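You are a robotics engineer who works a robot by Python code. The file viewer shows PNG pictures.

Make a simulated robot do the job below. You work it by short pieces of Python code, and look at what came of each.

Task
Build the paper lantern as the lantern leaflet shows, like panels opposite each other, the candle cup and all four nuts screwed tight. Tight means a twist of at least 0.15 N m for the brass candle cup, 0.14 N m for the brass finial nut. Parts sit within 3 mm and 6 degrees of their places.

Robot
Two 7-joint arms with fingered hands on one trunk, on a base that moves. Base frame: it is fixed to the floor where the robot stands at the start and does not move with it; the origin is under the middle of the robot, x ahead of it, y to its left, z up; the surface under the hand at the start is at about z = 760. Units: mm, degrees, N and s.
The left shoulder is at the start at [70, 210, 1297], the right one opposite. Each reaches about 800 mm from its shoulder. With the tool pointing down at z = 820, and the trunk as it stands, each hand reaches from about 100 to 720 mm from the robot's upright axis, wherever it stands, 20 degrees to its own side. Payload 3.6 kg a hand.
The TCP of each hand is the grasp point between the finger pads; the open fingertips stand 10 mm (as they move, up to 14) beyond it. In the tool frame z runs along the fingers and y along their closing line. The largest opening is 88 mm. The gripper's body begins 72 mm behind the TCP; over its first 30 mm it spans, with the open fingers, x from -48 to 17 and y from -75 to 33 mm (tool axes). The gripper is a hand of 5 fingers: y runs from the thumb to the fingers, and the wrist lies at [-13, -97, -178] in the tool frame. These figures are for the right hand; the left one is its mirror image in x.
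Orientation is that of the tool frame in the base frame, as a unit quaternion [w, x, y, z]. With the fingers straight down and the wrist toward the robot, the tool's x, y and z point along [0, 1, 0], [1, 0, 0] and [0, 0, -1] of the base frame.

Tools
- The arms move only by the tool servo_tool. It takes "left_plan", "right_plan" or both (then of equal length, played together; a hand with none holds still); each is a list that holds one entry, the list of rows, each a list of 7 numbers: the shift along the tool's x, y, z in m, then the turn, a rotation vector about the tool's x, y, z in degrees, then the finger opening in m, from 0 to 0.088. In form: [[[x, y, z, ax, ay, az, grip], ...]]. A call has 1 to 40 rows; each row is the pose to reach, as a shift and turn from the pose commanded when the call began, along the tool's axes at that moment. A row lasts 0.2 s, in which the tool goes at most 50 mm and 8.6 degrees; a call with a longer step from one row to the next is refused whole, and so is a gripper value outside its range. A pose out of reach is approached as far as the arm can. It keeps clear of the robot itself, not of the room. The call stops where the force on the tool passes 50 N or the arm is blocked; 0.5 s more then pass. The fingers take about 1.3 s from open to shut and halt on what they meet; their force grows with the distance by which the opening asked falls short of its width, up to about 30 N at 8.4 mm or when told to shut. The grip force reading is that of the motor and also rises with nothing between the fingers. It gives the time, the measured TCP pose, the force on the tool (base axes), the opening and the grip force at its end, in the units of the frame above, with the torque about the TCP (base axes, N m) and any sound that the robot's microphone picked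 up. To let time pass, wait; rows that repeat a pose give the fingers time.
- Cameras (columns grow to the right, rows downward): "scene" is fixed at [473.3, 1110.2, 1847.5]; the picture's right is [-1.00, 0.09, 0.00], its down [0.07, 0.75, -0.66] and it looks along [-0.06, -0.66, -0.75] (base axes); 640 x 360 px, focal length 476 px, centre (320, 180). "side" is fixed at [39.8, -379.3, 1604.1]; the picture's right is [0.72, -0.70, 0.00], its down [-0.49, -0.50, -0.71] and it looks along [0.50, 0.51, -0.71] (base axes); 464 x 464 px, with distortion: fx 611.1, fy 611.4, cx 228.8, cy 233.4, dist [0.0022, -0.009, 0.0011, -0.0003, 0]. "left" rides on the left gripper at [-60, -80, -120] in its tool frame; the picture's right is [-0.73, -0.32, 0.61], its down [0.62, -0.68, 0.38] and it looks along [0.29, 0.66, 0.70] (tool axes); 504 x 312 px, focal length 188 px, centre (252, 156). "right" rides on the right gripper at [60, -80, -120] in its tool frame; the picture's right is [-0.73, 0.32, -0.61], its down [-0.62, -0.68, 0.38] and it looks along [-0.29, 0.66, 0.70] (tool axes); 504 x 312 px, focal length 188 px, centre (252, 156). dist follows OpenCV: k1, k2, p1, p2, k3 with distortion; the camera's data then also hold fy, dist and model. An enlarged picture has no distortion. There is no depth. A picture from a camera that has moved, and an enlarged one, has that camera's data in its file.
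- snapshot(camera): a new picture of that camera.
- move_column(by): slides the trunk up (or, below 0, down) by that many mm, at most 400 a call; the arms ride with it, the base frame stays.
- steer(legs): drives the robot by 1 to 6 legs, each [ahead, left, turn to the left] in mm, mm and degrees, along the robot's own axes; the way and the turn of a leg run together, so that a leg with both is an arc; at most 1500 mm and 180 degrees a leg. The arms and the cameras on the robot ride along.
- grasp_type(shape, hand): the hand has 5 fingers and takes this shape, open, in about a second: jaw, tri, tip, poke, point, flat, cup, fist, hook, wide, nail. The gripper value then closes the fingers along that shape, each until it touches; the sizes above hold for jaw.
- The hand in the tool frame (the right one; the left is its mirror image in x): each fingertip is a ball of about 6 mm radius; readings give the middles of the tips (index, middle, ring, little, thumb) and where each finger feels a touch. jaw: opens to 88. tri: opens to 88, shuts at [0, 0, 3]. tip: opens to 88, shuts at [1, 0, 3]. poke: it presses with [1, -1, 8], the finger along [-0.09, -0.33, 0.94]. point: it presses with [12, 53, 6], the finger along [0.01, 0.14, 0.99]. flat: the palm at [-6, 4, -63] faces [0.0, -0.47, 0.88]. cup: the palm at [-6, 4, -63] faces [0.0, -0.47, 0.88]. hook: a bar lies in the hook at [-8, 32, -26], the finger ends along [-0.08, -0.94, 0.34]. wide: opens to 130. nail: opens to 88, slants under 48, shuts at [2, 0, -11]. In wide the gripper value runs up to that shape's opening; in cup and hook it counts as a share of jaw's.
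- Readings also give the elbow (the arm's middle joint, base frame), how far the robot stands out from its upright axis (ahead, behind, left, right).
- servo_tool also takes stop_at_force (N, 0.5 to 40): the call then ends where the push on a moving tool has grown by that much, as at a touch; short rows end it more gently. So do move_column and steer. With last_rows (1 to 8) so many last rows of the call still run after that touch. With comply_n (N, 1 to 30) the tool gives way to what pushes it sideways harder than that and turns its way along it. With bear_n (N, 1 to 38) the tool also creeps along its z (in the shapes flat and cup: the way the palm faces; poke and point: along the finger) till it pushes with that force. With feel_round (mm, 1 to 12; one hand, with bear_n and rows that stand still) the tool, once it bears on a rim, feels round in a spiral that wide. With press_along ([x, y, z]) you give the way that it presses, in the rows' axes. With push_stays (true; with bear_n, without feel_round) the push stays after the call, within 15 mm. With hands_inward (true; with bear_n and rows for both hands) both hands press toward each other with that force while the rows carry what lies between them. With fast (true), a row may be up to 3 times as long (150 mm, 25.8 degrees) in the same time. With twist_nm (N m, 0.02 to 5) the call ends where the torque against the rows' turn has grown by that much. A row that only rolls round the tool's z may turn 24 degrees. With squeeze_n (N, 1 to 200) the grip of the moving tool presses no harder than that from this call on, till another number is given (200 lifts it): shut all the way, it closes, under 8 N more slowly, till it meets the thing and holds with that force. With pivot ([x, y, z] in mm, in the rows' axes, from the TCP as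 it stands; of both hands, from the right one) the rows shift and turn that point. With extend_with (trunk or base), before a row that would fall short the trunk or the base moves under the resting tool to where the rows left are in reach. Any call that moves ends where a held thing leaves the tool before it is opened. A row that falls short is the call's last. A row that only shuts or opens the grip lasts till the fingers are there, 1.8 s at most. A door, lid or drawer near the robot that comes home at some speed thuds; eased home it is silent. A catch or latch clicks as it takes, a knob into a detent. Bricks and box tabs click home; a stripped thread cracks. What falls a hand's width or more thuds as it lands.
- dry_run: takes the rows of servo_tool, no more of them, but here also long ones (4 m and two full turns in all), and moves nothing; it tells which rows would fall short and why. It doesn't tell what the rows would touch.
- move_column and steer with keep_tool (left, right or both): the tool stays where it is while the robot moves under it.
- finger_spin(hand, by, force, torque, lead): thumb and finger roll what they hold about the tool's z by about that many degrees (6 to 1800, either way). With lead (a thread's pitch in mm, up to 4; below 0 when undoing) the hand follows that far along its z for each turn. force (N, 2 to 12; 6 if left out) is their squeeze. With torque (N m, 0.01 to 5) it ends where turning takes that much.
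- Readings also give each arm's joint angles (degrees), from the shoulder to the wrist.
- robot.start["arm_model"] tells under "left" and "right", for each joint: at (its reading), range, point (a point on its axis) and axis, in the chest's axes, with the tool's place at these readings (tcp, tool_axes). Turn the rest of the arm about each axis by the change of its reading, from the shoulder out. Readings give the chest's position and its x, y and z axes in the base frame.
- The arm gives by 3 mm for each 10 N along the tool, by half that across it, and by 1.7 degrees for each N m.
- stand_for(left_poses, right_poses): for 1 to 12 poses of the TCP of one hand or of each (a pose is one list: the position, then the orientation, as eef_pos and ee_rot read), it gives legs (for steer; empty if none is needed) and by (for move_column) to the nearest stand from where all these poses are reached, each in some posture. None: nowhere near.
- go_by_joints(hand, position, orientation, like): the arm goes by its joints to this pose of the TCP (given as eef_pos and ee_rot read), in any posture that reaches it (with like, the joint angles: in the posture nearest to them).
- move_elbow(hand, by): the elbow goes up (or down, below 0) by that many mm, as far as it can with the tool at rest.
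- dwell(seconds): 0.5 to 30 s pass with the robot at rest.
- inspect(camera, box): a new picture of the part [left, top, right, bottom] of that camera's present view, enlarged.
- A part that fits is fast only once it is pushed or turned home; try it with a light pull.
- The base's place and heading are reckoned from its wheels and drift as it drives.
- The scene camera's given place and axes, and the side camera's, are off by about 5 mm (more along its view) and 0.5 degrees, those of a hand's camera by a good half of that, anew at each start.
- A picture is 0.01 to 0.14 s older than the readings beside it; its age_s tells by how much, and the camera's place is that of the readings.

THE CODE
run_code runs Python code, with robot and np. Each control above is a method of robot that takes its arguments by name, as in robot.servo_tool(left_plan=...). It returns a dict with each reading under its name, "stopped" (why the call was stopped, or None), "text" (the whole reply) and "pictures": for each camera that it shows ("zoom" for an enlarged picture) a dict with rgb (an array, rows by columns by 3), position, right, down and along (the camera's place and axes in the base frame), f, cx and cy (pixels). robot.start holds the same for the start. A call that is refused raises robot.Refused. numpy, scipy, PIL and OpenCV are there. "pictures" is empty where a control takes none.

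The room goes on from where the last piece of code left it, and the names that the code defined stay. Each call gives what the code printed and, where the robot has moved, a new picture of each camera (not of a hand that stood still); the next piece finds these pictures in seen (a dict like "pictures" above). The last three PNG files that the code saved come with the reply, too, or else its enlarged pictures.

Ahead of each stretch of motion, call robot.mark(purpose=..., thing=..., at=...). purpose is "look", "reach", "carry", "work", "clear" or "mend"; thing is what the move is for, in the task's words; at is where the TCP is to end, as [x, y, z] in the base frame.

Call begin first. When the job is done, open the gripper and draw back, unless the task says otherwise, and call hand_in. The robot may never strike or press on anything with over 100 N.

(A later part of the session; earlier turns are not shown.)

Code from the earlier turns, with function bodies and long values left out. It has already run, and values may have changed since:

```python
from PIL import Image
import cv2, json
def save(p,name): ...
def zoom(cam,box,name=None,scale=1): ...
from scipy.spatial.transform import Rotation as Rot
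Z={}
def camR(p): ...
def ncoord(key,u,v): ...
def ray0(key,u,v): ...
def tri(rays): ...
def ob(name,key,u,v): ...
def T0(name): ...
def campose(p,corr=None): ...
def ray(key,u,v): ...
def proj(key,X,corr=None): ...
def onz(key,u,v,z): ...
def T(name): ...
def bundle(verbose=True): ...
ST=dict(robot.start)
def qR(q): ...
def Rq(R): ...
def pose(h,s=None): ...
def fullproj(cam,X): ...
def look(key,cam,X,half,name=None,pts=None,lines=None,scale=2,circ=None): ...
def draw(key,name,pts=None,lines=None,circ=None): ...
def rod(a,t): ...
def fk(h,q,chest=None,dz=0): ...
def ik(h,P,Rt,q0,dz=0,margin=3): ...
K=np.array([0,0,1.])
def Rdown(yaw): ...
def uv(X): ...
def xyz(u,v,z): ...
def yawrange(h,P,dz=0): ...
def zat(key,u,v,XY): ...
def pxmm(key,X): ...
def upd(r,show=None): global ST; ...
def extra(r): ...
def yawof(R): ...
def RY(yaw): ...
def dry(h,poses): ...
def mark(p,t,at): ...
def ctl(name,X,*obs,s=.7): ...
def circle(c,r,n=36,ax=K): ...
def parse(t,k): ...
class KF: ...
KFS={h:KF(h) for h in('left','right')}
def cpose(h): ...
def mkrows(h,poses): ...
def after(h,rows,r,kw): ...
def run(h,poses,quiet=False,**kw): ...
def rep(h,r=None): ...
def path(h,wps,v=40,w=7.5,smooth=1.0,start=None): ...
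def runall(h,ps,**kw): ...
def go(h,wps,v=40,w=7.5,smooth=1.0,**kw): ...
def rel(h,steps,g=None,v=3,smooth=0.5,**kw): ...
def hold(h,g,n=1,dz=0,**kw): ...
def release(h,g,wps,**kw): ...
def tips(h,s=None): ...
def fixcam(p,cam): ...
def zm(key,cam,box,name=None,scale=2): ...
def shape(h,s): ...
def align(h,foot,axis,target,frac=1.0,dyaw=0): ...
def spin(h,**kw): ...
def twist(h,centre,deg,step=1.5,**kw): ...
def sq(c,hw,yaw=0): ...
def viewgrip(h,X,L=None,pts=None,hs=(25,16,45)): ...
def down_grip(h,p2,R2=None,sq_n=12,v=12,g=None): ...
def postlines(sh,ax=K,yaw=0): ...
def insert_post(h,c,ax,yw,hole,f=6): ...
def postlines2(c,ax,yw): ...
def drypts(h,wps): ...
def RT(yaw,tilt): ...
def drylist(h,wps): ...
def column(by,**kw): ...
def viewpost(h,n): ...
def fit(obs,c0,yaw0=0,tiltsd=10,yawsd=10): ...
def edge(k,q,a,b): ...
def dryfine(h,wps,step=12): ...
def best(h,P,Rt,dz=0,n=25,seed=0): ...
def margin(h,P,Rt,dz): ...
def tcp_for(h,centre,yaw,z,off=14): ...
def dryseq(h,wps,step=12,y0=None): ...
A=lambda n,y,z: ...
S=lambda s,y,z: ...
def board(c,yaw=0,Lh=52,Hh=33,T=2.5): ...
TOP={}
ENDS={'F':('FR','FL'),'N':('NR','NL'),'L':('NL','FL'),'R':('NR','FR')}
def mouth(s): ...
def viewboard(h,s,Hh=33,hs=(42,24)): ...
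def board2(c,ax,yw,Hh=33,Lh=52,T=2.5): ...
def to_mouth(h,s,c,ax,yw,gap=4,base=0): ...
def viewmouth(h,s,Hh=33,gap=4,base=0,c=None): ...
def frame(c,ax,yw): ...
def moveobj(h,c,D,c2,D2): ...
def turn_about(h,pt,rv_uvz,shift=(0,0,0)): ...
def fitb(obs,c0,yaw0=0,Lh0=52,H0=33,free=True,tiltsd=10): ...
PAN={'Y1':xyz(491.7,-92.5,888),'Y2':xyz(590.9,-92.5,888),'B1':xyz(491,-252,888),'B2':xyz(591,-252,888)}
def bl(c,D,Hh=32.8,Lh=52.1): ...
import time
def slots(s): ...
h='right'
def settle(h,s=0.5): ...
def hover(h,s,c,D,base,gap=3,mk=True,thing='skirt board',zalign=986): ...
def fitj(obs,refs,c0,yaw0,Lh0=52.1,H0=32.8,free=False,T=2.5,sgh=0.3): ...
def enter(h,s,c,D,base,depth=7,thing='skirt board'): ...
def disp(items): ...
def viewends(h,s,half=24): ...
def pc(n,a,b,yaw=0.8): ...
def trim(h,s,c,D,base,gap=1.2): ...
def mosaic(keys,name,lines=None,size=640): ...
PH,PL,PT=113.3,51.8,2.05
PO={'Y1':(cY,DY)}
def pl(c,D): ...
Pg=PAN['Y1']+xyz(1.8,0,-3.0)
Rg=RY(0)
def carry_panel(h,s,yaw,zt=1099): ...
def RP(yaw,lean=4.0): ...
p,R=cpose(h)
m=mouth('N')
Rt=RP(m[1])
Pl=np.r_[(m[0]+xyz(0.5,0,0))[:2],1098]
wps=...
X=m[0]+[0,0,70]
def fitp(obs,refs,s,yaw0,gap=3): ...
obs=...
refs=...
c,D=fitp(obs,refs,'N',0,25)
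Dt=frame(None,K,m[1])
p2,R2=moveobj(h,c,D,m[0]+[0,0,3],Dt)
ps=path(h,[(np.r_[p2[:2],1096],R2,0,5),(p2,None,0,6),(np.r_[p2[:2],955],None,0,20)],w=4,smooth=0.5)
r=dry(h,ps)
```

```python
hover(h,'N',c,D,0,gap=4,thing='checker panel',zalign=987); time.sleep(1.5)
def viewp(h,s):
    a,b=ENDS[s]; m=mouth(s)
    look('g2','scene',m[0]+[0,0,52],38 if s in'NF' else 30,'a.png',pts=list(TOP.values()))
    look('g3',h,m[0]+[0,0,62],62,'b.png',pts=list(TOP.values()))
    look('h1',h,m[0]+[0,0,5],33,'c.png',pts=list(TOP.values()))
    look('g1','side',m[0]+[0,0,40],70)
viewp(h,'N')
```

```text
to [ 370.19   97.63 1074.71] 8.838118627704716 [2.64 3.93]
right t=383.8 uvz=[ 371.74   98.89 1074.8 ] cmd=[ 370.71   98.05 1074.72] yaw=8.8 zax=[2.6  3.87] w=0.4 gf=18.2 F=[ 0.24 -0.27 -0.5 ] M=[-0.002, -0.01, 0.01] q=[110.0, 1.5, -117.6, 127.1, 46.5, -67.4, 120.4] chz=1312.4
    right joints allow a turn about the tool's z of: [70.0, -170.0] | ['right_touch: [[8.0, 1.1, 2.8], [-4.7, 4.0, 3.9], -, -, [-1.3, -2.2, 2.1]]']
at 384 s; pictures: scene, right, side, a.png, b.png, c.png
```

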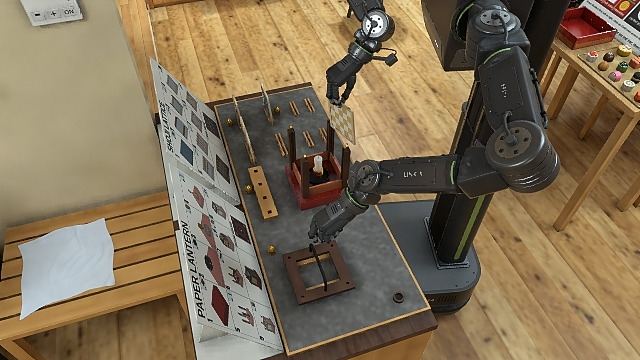

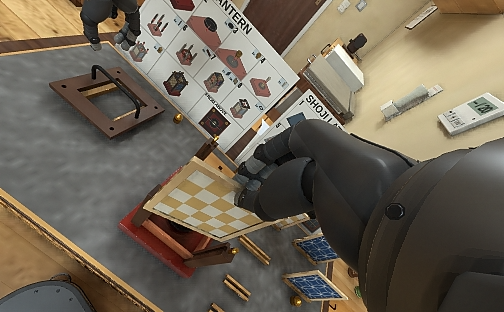

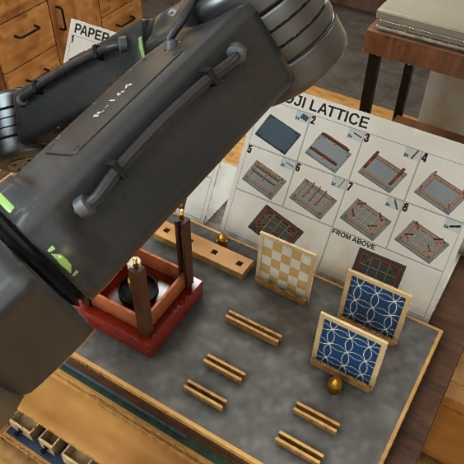

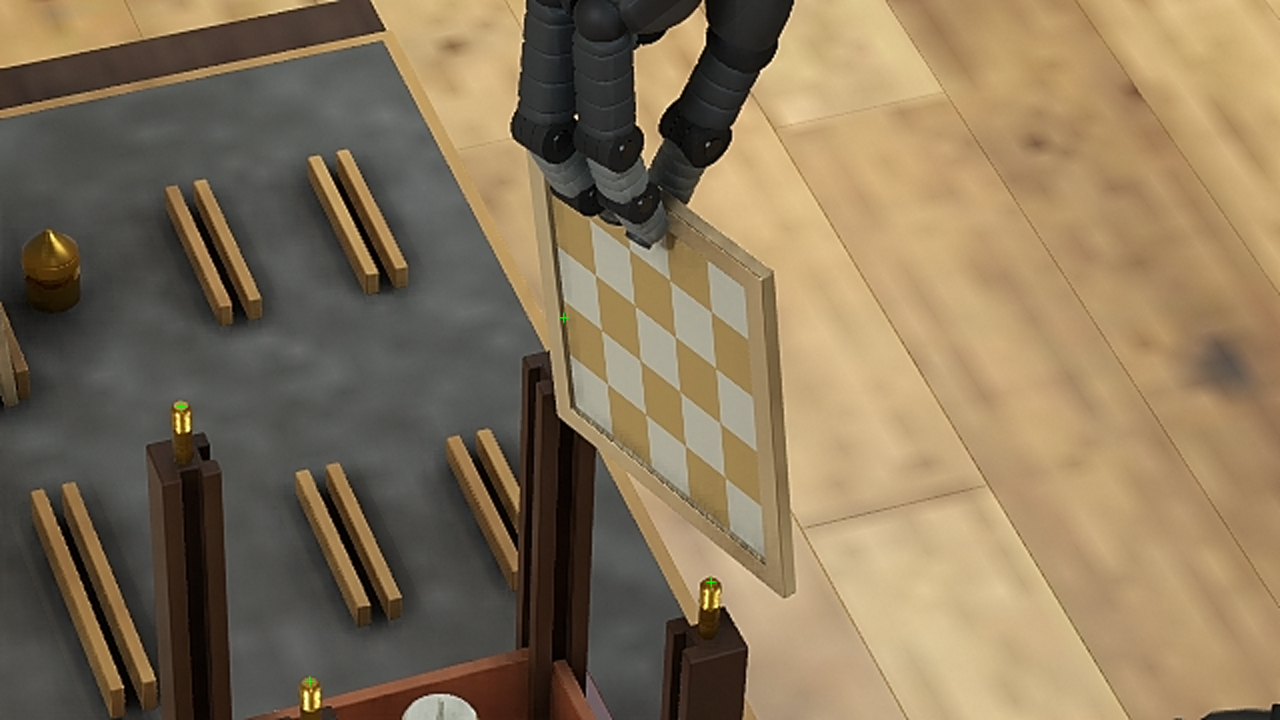

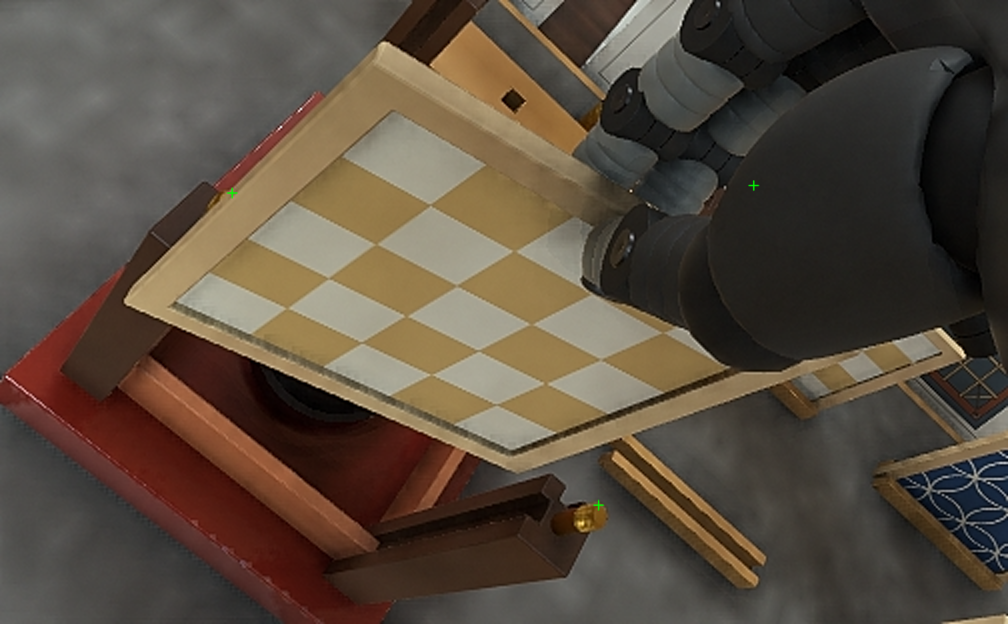

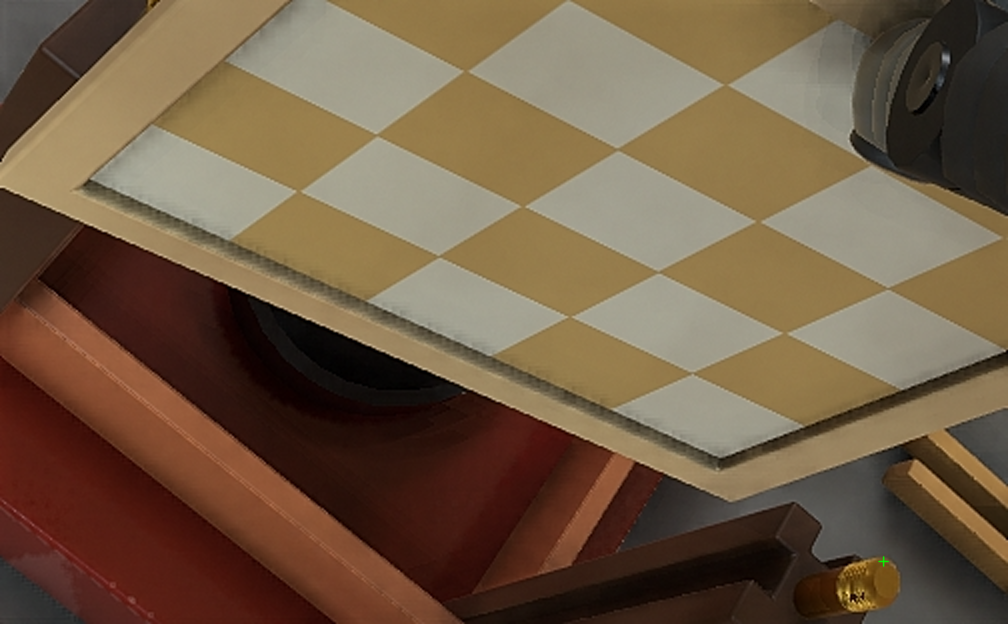

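```python
ims=[]
for i in range(6):
    r=upd(robot.dwell(seconds=0.5)); f=ST['right_fingertips']; print(ST['time_s'],f[0],f[1],f[4],ST['right_gripper_force'],ST['right_width'],[l for l in r['text'].split('\n') if l.startswith('right_touch')])
    look('w','scene',m[0]+[0,0,52],38); ims.append(Z['w']['rgb'][:,200:440])
Image.fromarray(np.hstack(ims)).save('a.png')
```

```text
384.3 [6.1, 6.6, 3.3] [-9.3, 5.2, 3.2] [-1.3, -5.0, 1.9] 18.2 0.5 ['right_touch: [[5.8, 2.9, 3.5], [-9.0, 2.7, 3.6], -, -, [-2.6, -2.2, 2.7]]']
384.8 [7.3, 5.6, 3.0] [-7.9, 6.0, 3.4] [-1.3, -5.0, 1.9] 18.4 0.0 ['right_touch: [[6.8, 3.5, 2.8], [-7.6, 2.9, 2.8], -, -, [-1.2, -1.4, 3.2]]']
385.3 [7.3, 5.6, 3.0] [-7.9, 6.0, 3.4] [-1.3, -5.0, 1.9] 18.4 0.0 ['right_touch: [[6.6, 2.9, 2.9], [-7.6, 3.7, 2.6], -, -, [-1.2, -2.0, 3.1]]']
385.9 [8.6, 5.7, 2.8] [-7.9, 6.0, 3.4] [0.0, -6.4, 2.1] 18.3 0.0 ['right_touch: [[8.2, 3.0, 2.4], [-8.1, 2.6, 3.3], -, -, [-0.9, -1.6, 2.8]]']
386.4 [8.6, 5.7, 2.8] [-7.9, 6.0, 3.4] [0.0, -6.4, 2.1] 18.1 0.0 ['right_touch: [[8.1, 2.8, 4.4], [-7.3, 2.6, 3.3], -, -, [-0.4, -2.0, 3.3]]']
386.9 [8.6, 5.7, 2.8] [-7.9, 6.0, 3.4] [0.0, -6.4, 2.1] 17.8 0.0 ['right_touch: [[8.4, 3.0, 2.6], [-8.1, 2.5, 2.5], -, -, [0.1, -1.2, 2.7]]']
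at 387 s; pictures: scene, side, a.png
```

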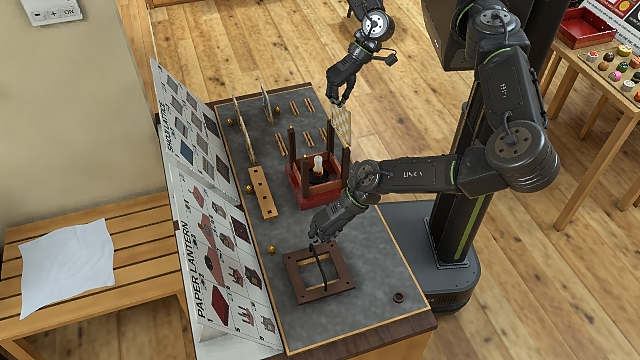

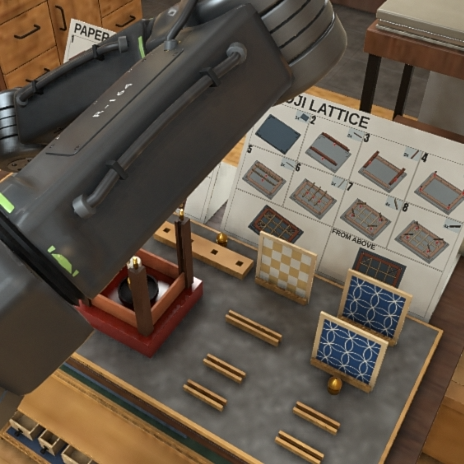

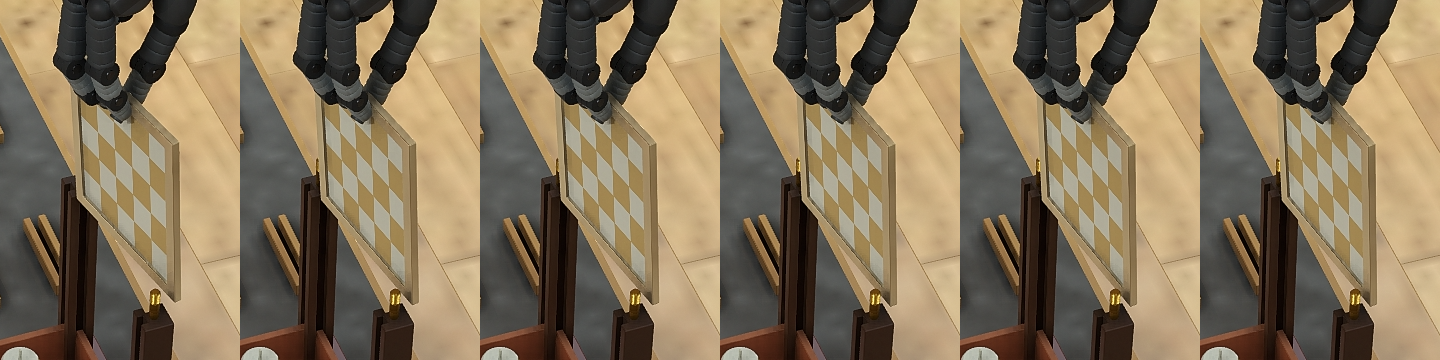

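```python
KFS[h].meas(); viewp(h,'N')
```

```text
at 387 s; pictures: a.png, b.png, c.png
```

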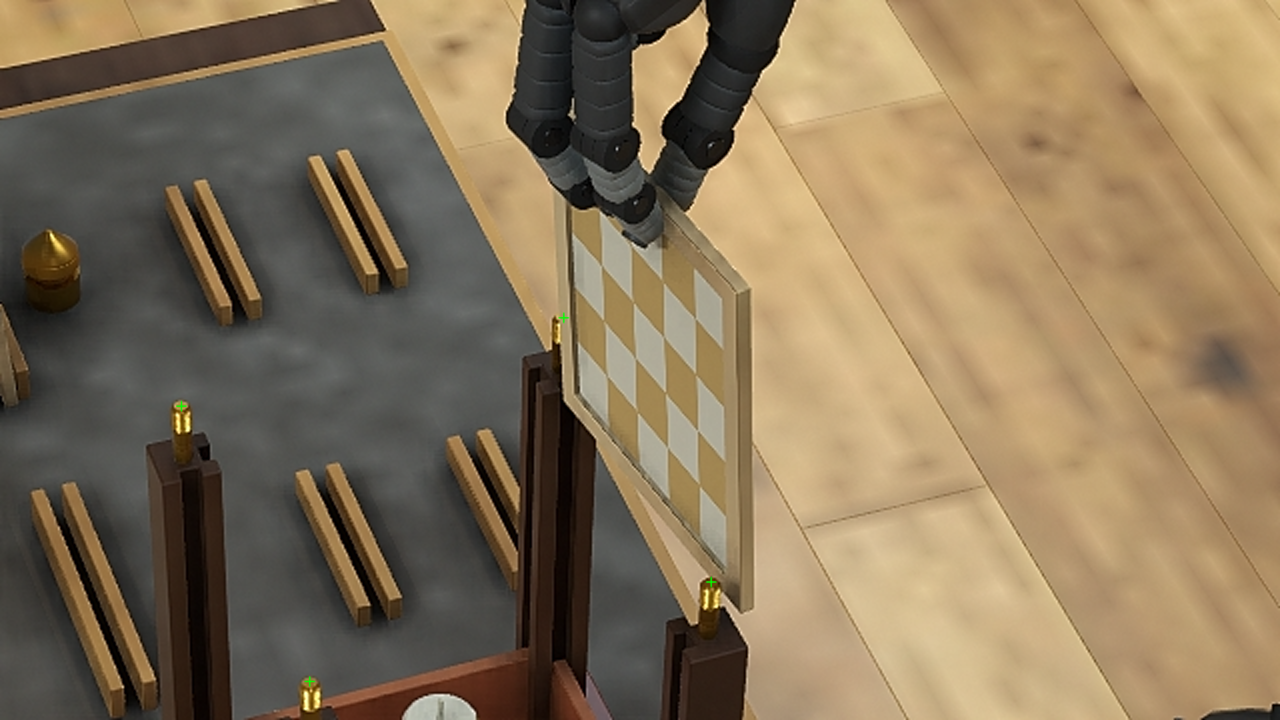

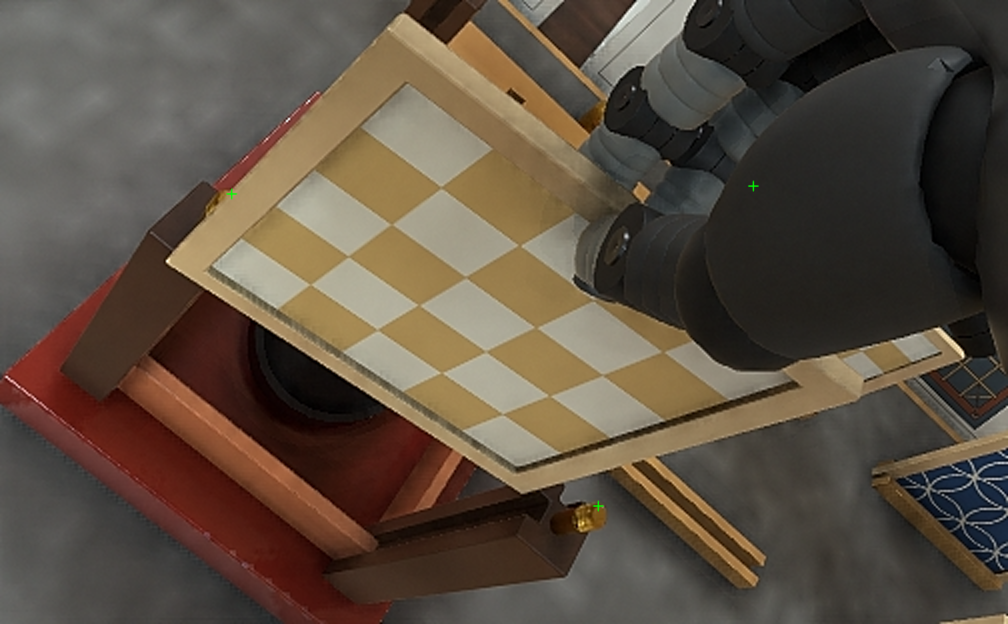

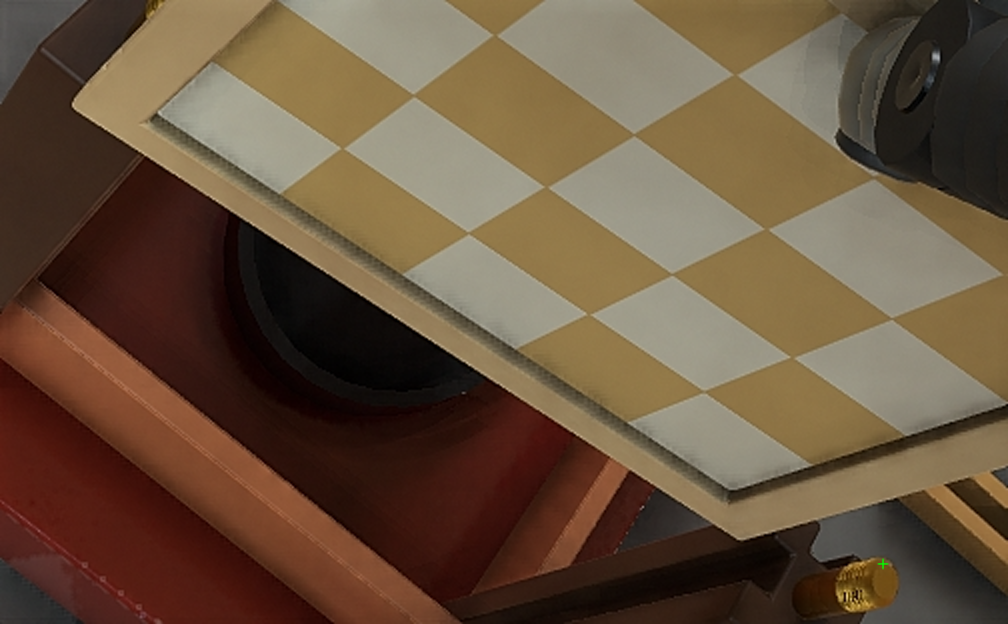

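```python
obs=[('g2',(737,291),(1,1,1)),('g2',(751,289),(-1,1,1)),('g2',(741,613),(1,1,0)),('g2',(754,609),(-1,1,0)),('g2',(563,401),(1,-1,0)),
('g3',(391,26),(-1,1,1)),('g3',(403,13),(1,1,1)),('h1',(71,107),(-1,1,0)),('h1',(742,541),(-1,-1,0)),('g3',(858,399),(-1,-1,1))]
refs=[('h1',(883,583),TOP['NR']),('g3',(566,576),pc('NR',-8.4,-8.4)),('g3',(521,537),pc('NR',-8.4,8.4)),('h1',(40,47),pc('NL',-8.4,8.4))]
c,D=fitp(obs,refs,'N',5,5)
Dt=frame(None,K,m[1]); p2,R2=moveobj(h,c,D,m[0]+[0,0,3],Dt); print(uv(p2),yawof(R2),np.degrees(uv(R2[:,2])[:2]))
```

```text
fit [366.03 102.16 963.86] lean [ 2.95 -2.52] yaw 8.3 Lh,H [ 51.82 113.3 ] cam [ 1.4  -0.52  3.11 -0.08  0.41 -0.16] sd [0.14 0.22 0.26 0.11 0.14 0.14 0.05 0.05] res [0.4 0.4 0.2 0.3 0.5 0.5 0.1 0.2 0.1 0.4 0.3 0.4 0.8 0.1]
 ends [358.64 153.39 966.49] [373.42  50.94 961.22]
want ends [369.98 147.22] [371.37  43.63]
[ 370.05   96.51 1075.01] 1.5071678927682512 [5.66 0.58]
at 387 s; pictures: none, as the robot has not moved
```

```python
p1,R1=moveobj(h,c,D,xyz(366.5,95.4,966.5),frame(None,xyz(0.04,0,1)/np.hypot(.04,1),7))
p2,R2=moveobj(h,c,D,m[0]+[0,0,3.5],Dt)
mark('mend','checker panel',p2)
go(h,[(p1,R1,0,2),(p2,R2,0,2)],w=1.5,smooth=0.8)
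def calm(h,s=1.5):
    r=upd(robot.dwell(seconds=s)); KFS[h].meas(); f=ST[h+'_fingertips']; print('  calm',f[0],f[1],f[4])
calm(h); viewp(h,'N')
```

```text
right t=388.8 uvz=[ 370.88   96.64 1075.  ] cmd=[ 370.21   96.54 1075.42] yaw=1.5 zax=[5.64 0.58] w=0.0 gf=18.3 F=[-0.19 -1.6   0.1 ] M=[0.024, 0.015, 0.03] q=[107.2, -1.6, -115.1, 126.3, 48.7, -78.9, 124.1] chz=1312.2
    right joints allow a turn about the tool's z of: [40.0, -150.0] | ['right_touch: [[7.6, 3.5, 3.3], [-8.6, 1.5, 2.6], -, -, [-0.7, -3.0, 3.5]]']
  calm [8.6, 5.8, 2.0] [-8.5, 5.3, 2.6] [0.0, -6.4, 2.1]
at 390 s; pictures: scene, right, side, a.png, b.png, c.png
```

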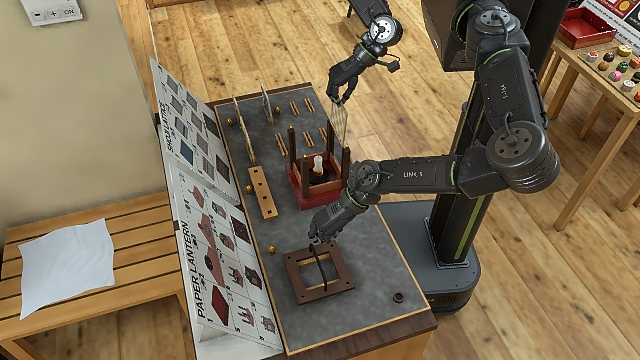

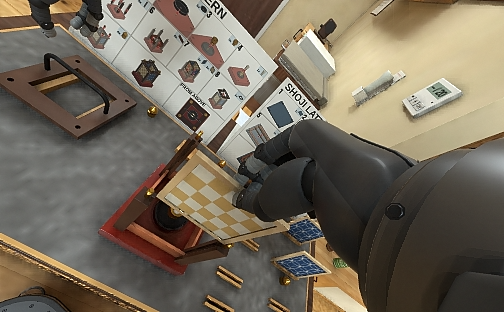

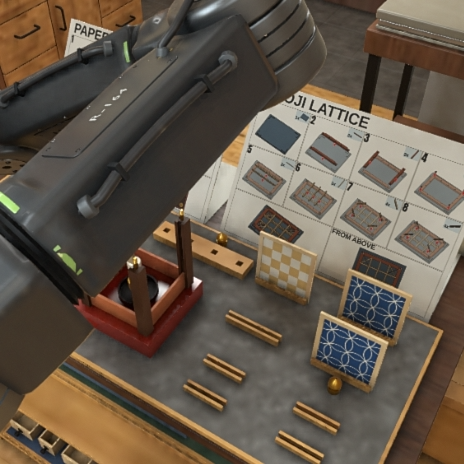

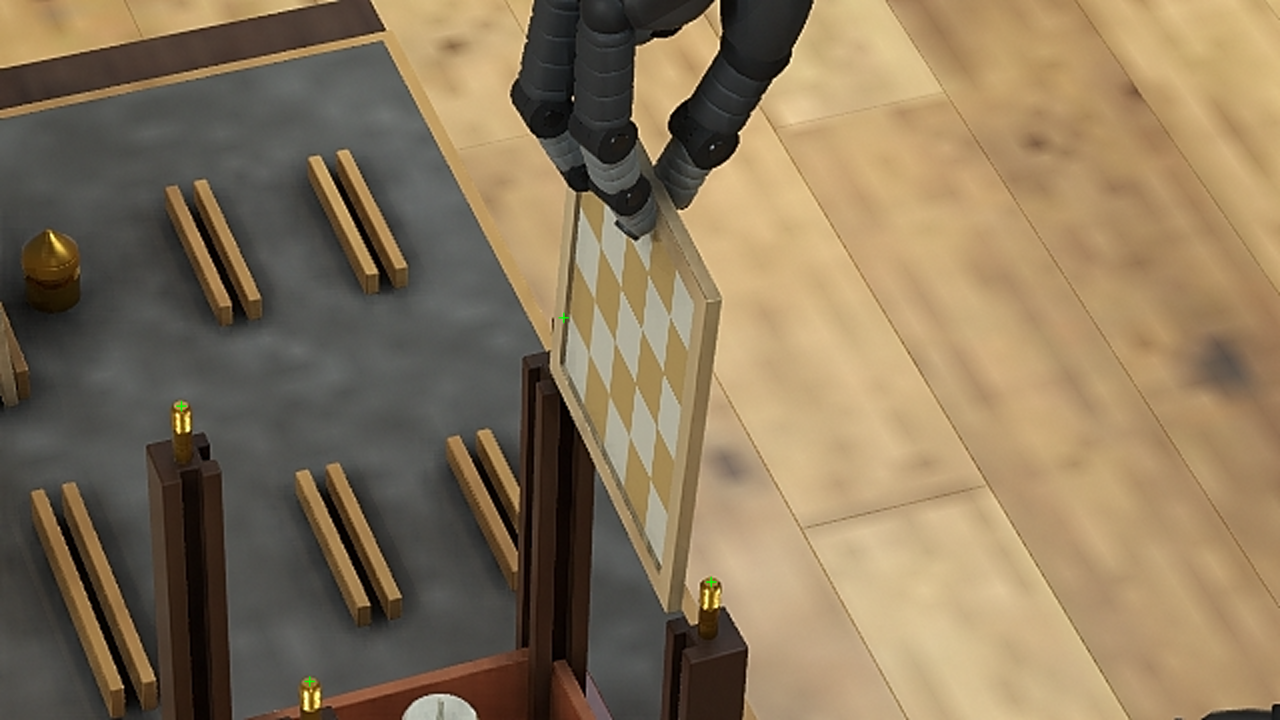

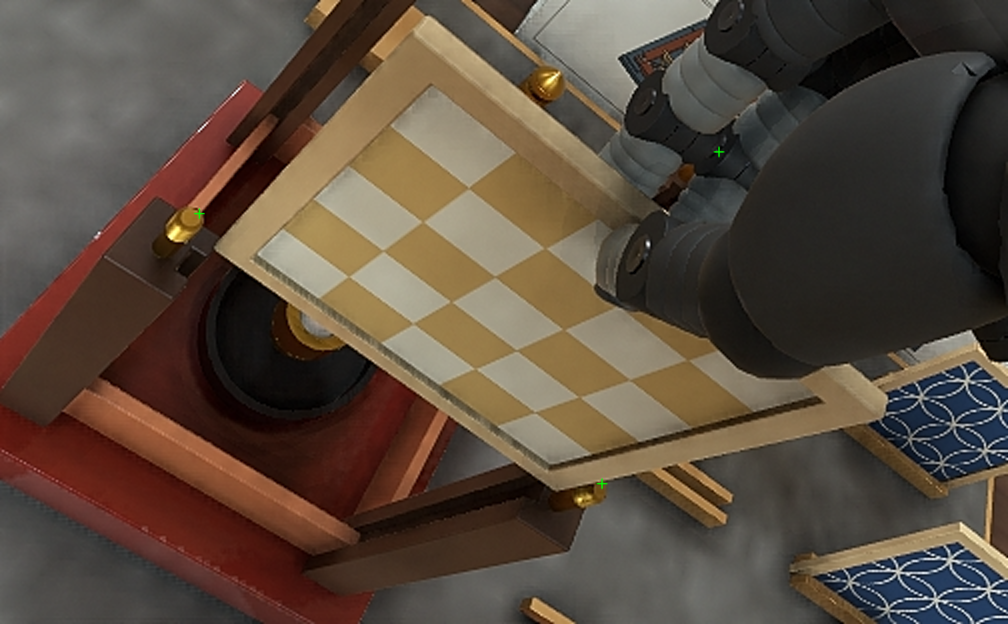

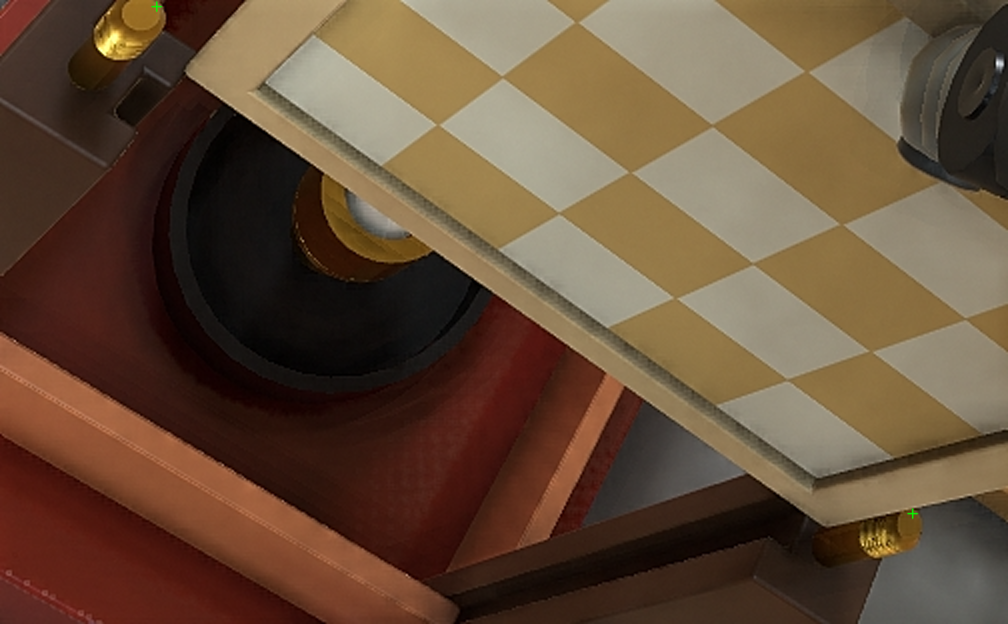

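```python
obs=[('g2',(706,302),(1,1,1)),('g2',(721,300),(-1,1,1)),('g2',(667,613),(1,1,0)),('g2',(681,610),(-1,1,0)),('g2',(551,373),(1,-1,0)),
('g3',(414,28),(-1,1,1)),('g3',(427,14),(1,1,1)),('h1',(185,72),(-1,1,0)),('h1',(828,527),(-1,-1,0)),('g3',(883,415),(-1,-1,1))]
refs=[('h1',(909,524),TOP['NR']),('h1',(143,12),TOP['NL']),('g3',(568,550),pc('NR',-8.4,-8.4)),('h1',(754,576),pc('NR',-8.4,8.4)),('h1',(109,166),pc('NL',-8.4,-8.4)),('g3',(105,257),pc('NL',-8.4,8.4))]
c,D=fitp(obs,refs,'N',0,5)
p,R=cpose(h); print('in hand',np.degrees(Rot.from_matrix(R.T@D@np.array([[0,1,0],[1,0,0],[0,0,-1.]])).as_rotvec()))
```

```text
fit [375.44  92.93 964.05] lean [-2.44  0.91] yaw -1.5 Lh,H [ 51.82 113.3 ] cam [ 1.9  -0.63  2.91  0.1   0.36 -0.08] sd [0.14 0.2  0.23 0.11 0.14 0.14 0.05 0.05] res [0.1 0.2 0.2 0.4 0.9 0.4 0.3 0.  0.5 0.5 0.1 0.3 0.3 0.2 0.2 0.4]
 ends [376.79 144.72 963.28] [374.08  41.14 964.81]
want ends [369.98 147.22] [371.37  43.63]
in hand [ 3.17 -1.46  2.96]
at 390 s; pictures: none, as the robot has not moved
```

```python
def inhand_px(h,key):
    pr=robot.inspect(camera=h,box=[140,130,340,254])['pictures']['zoom']['rgb']; return pr
ims=[]
for i in range(3):
    ims.append(inhand_px(h,'w')); 
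    if i<2: calm(h,1.0)
g=[cv2.cvtColor(x,cv2.COLOR_RGB2GRAY).astype(np.float32) for x in ims]
def flow(a,b,box):
    x0,y0,x1,y1=box; s,_=cv2.phaseCorrelate(a[y0:y1,x0:x1],b[y0:y1,x0:x1],cv2.createHanningWindow((x1-x0,y1-y0),cv2.CV_32F)); return np.round(s,2)
for i in(1,2): print(flow(g[0],g[i],(90,100,170,180)),flow(g[0],g[i],(170,190,250,270)))
Image.fromarray(np.hstack(ims)).save('a.png')
```

```text
calm [8.6, 5.8, 2.0] [-8.5, 5.3, 2.6] [0.0, -6.4, 2.1]
  calm [8.6, 5.8, 2.0] [-8.5, 5.3, 2.6] [0.0, -6.4, 2.1]
[-0.07  0.19] [ 0.01 -0.09]
[-0.27  0.41] [-0.02 -0.04]
at 392 s; pictures: scene, side, a.png
```

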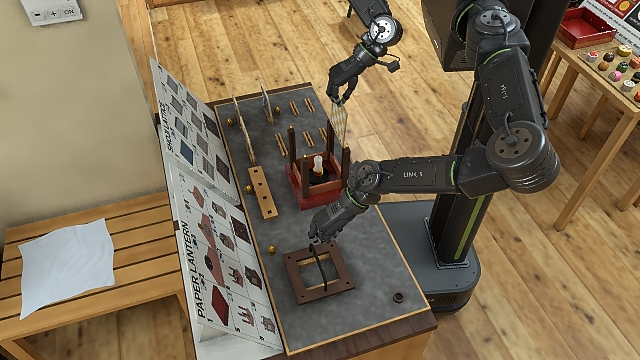

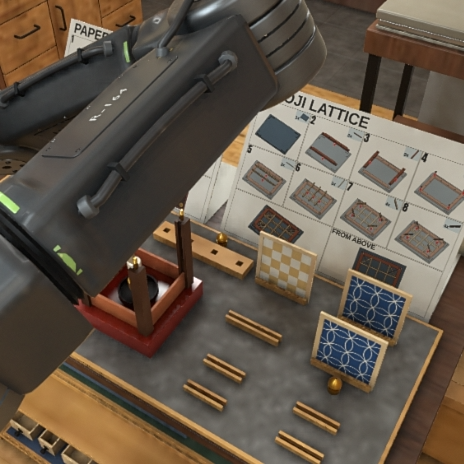

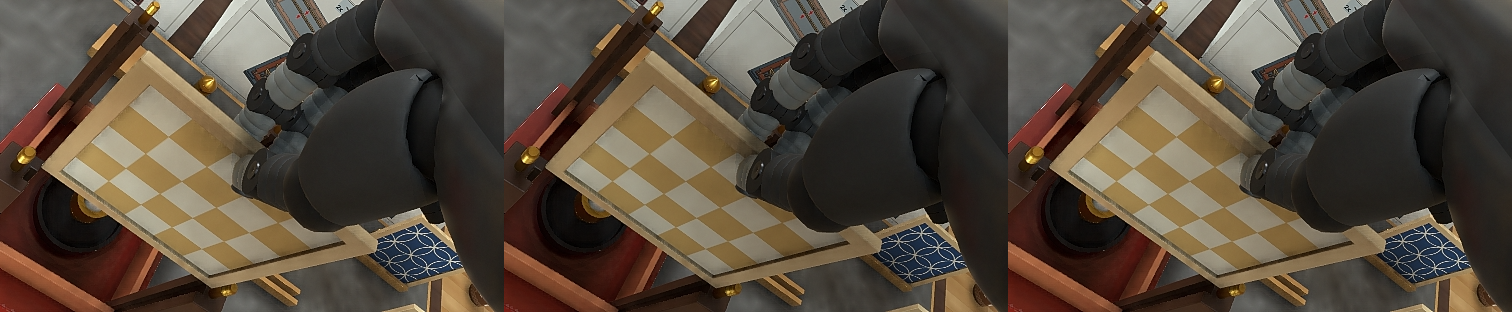

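```python
p2,R2=moveobj(h,c,D,m[0]+[0,0,2.5],Dt); print(uv(p2)-uv(cpose(h)[0]))
mark('carry','checker panel',p2)
go(h,[(p2,R2,0,1)],w=0.8,smooth=0.8); calm(h,1.0); viewp(h,'N')
im=cv2.cvtColor(inhand_px(h,'w'),cv2.COLOR_RGB2GRAY).astype(np.float32); print(flow(g[2],im,(90,100,170,180)),flow(g[2],im,(170,190,250,270))); gl=im
```

```text
[-0.09  0.71 -0.44]
right t=394.0 uvz=[ 371.43   95.98 1074.9 ] cmd=[ 370.43   97.19 1074.96] yaw=3.7 zax=[3.09 1.55] w=0.5 gf=18.1 F=[-0.17  0.15 -0.3 ] M=[-0.029, 0.007, -0.02] q=[110.0, -1.4, -116.9, 126.0, 49.9, -72.6, 123.4] chz=1314.7
    right joints allow a turn about the tool's z of: [50.0, -160.0] | ['right_touch: [[6.0, 2.4, 2.1], [-11.2, 0.8, 1.3], -, -, [-1.2, -2.6, 3.5]]']
  calm [5.9, 4.8, 2.4] [-12.4, 3.6, 1.8] [-1.0, -6.7, 2.7]
[7.55 3.89] [8.26 4.11]
at 395 s; pictures: scene, side, a.png, b.png, c.png
```

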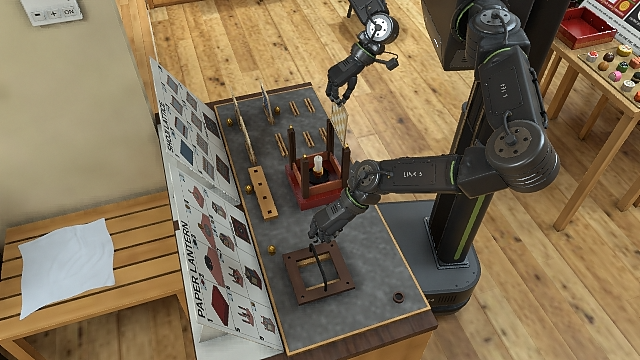

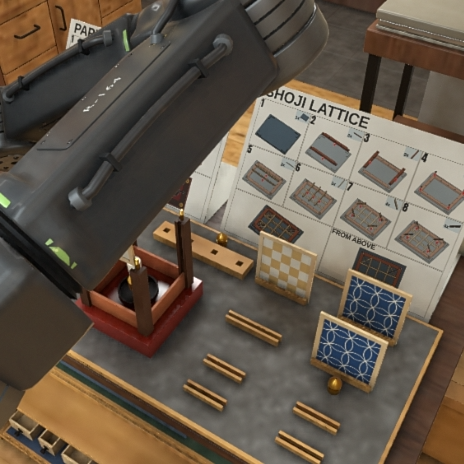

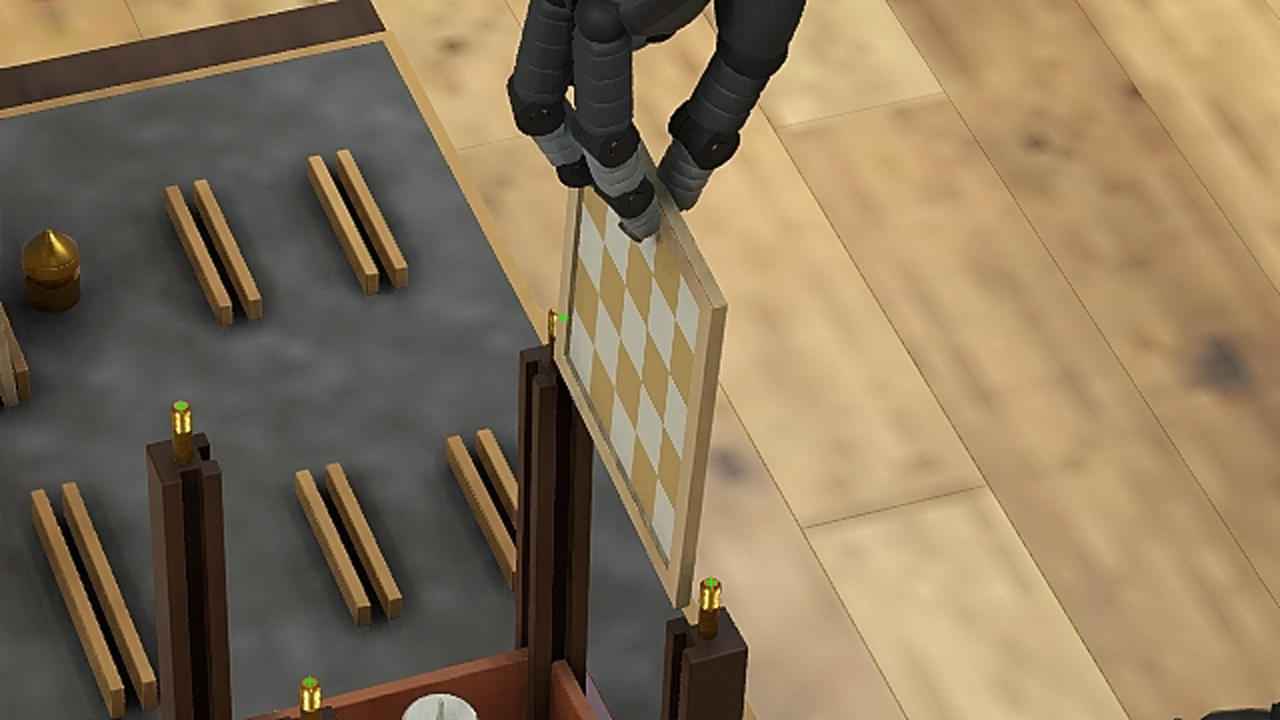

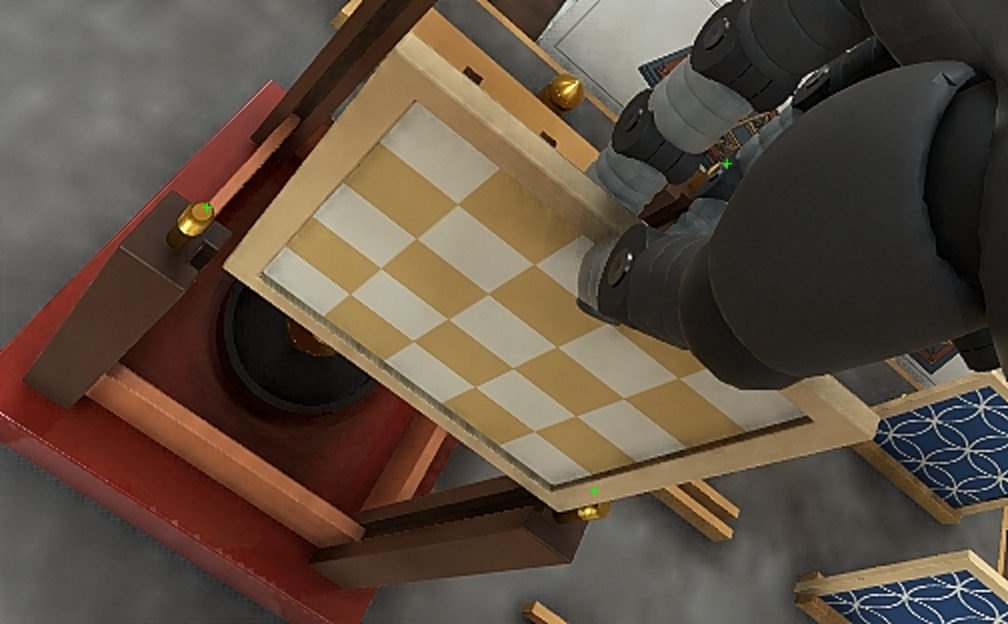

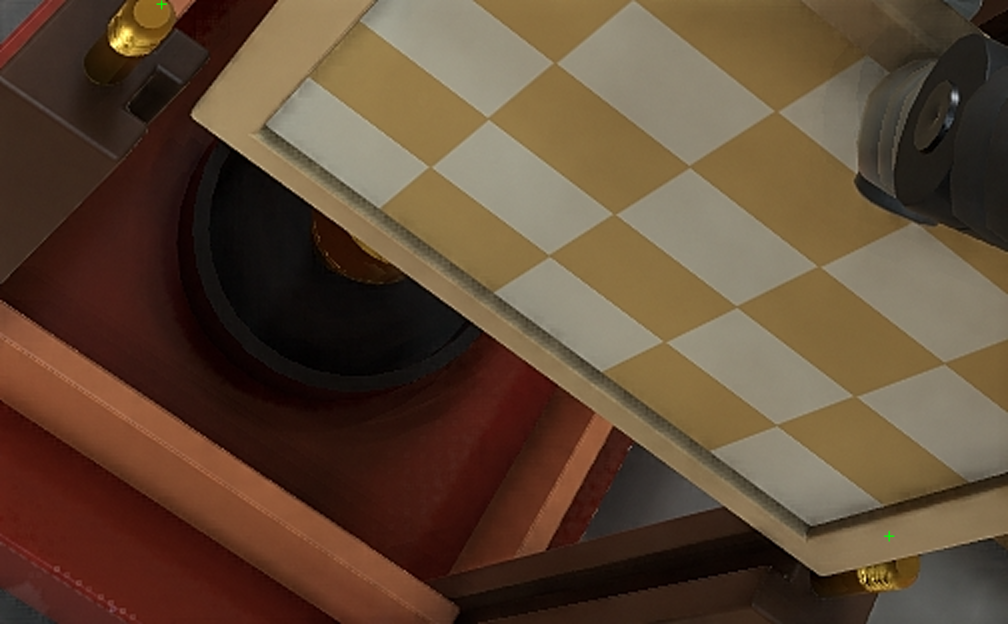

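```python
obs=[('g2',(712,308),(1,1,1)),('g2',(727,305),(-1,1,1)),('g2',(675,609),(1,1,0)),('g2',(689,606),(-1,1,0)),('g2',(555,358),(1,-1,0)),
('g3',(396,46),(-1,1,1)),('g3',(409,32),(1,1,1)),('h1',(190,115),(-1,1,0)),('h1',(820,577),(-1,-1,0)),('g3',(876,439),(-1,-1,1))]
refs=[('h1',(153,11),TOP['NL']),('h1',(116,159),pc('NL',-8.4,-8.4)),('g3',(121,247),pc('NL',-8.4,8.4)),('h1',(208,55),pc('NL',8.4,-8.4))]
c,D=fitp(obs,refs,'N',0,5)
def inh(h,D):
    p,R=cpose(h); y=yawof(R); k=round((y-np.degrees(np.arctan2(uv(D[:,0])[1],uv(D[:,0])[0])))/180)*180
    print('in hand',np.degrees(Rot.from_matrix(R.T@D@rod(K,np.radians(k))@np.array([[0,1,0],[1,0,0],[0,0,-1.]])).as_rotvec()))
inh(h,D)
```

```text
fit [372.39  89.85 963.64] lean [-1.4   2.72] yaw -0.7 Lh,H [ 51.81 113.3 ] cam [ 1.34 -0.79  3.56  0.    0.44  0.09] sd [0.17 0.22 0.28 0.13 0.14 0.18 0.05 0.05] res [0.2 0.1 0.1 0.  0.2 0.2 0.4 0.1 0.3 0.4 0.3 0.1 0.4 0.2]
 ends [373.06 141.6  961.2 ] [371.71  38.1  966.09]
want ends [369.98 147.22] [371.37  43.63]
in hand [ 1.82 -4.22  4.42]
at 395 s; pictures: none, as the robot has not moved
```

```python
p,R=cpose(h); p2=p+xyz(-1.5,5.3,3.5); mark('mend','checker panel',p2)
go(h,[(p+xyz(0,1.5,3),None,0,2),(p2,None,0,2)],smooth=0.6,squeeze_n=9)
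for i in range(3): calm(h,0.8)
viewp(h,'N'); gl=cv2.cvtColor(inhand_px(h,'w'),cv2.COLOR_RGB2GRAY).astype(np.float32)
```

```text
right t=396.5 uvz=[ 370.69  103.38 1077.5 ] cmd=[ 369.19  102.48 1078.35] yaw=3.8 zax=[3.11 1.54] w=0.2 gf=8.8 F=[ 0.2  -0.87  0.9 ] M=[-0.034, 0.029, -0.01] q=[109.4, -1.7, -115.3, 125.5, 50.8, -73.7, 122.4] chz=1314.4
    right joints allow a turn about the tool's z of: [50.0, -150.0] | ['right_touch: [[6.4, 1.5, 2.5], [-6.9, 1.9, 3.1], -, -, [-1.5, -3.2, 2.8]]']
  calm [6.3, 4.6, 2.6] [-7.3, 5.7, 3.1] [-1.4, -8.2, 3.0]
  calm [6.3, 4.6, 2.6] [-7.3, 5.7, 3.1] [-1.4, -8.2, 3.0]
  calm [6.7, 5.9, 3.3] [-8.9, 5.3, 3.0] [0.3, -8.3, 3.0]
at 399 s; pictures: scene, right, side, a.png, b.png, c.png
```

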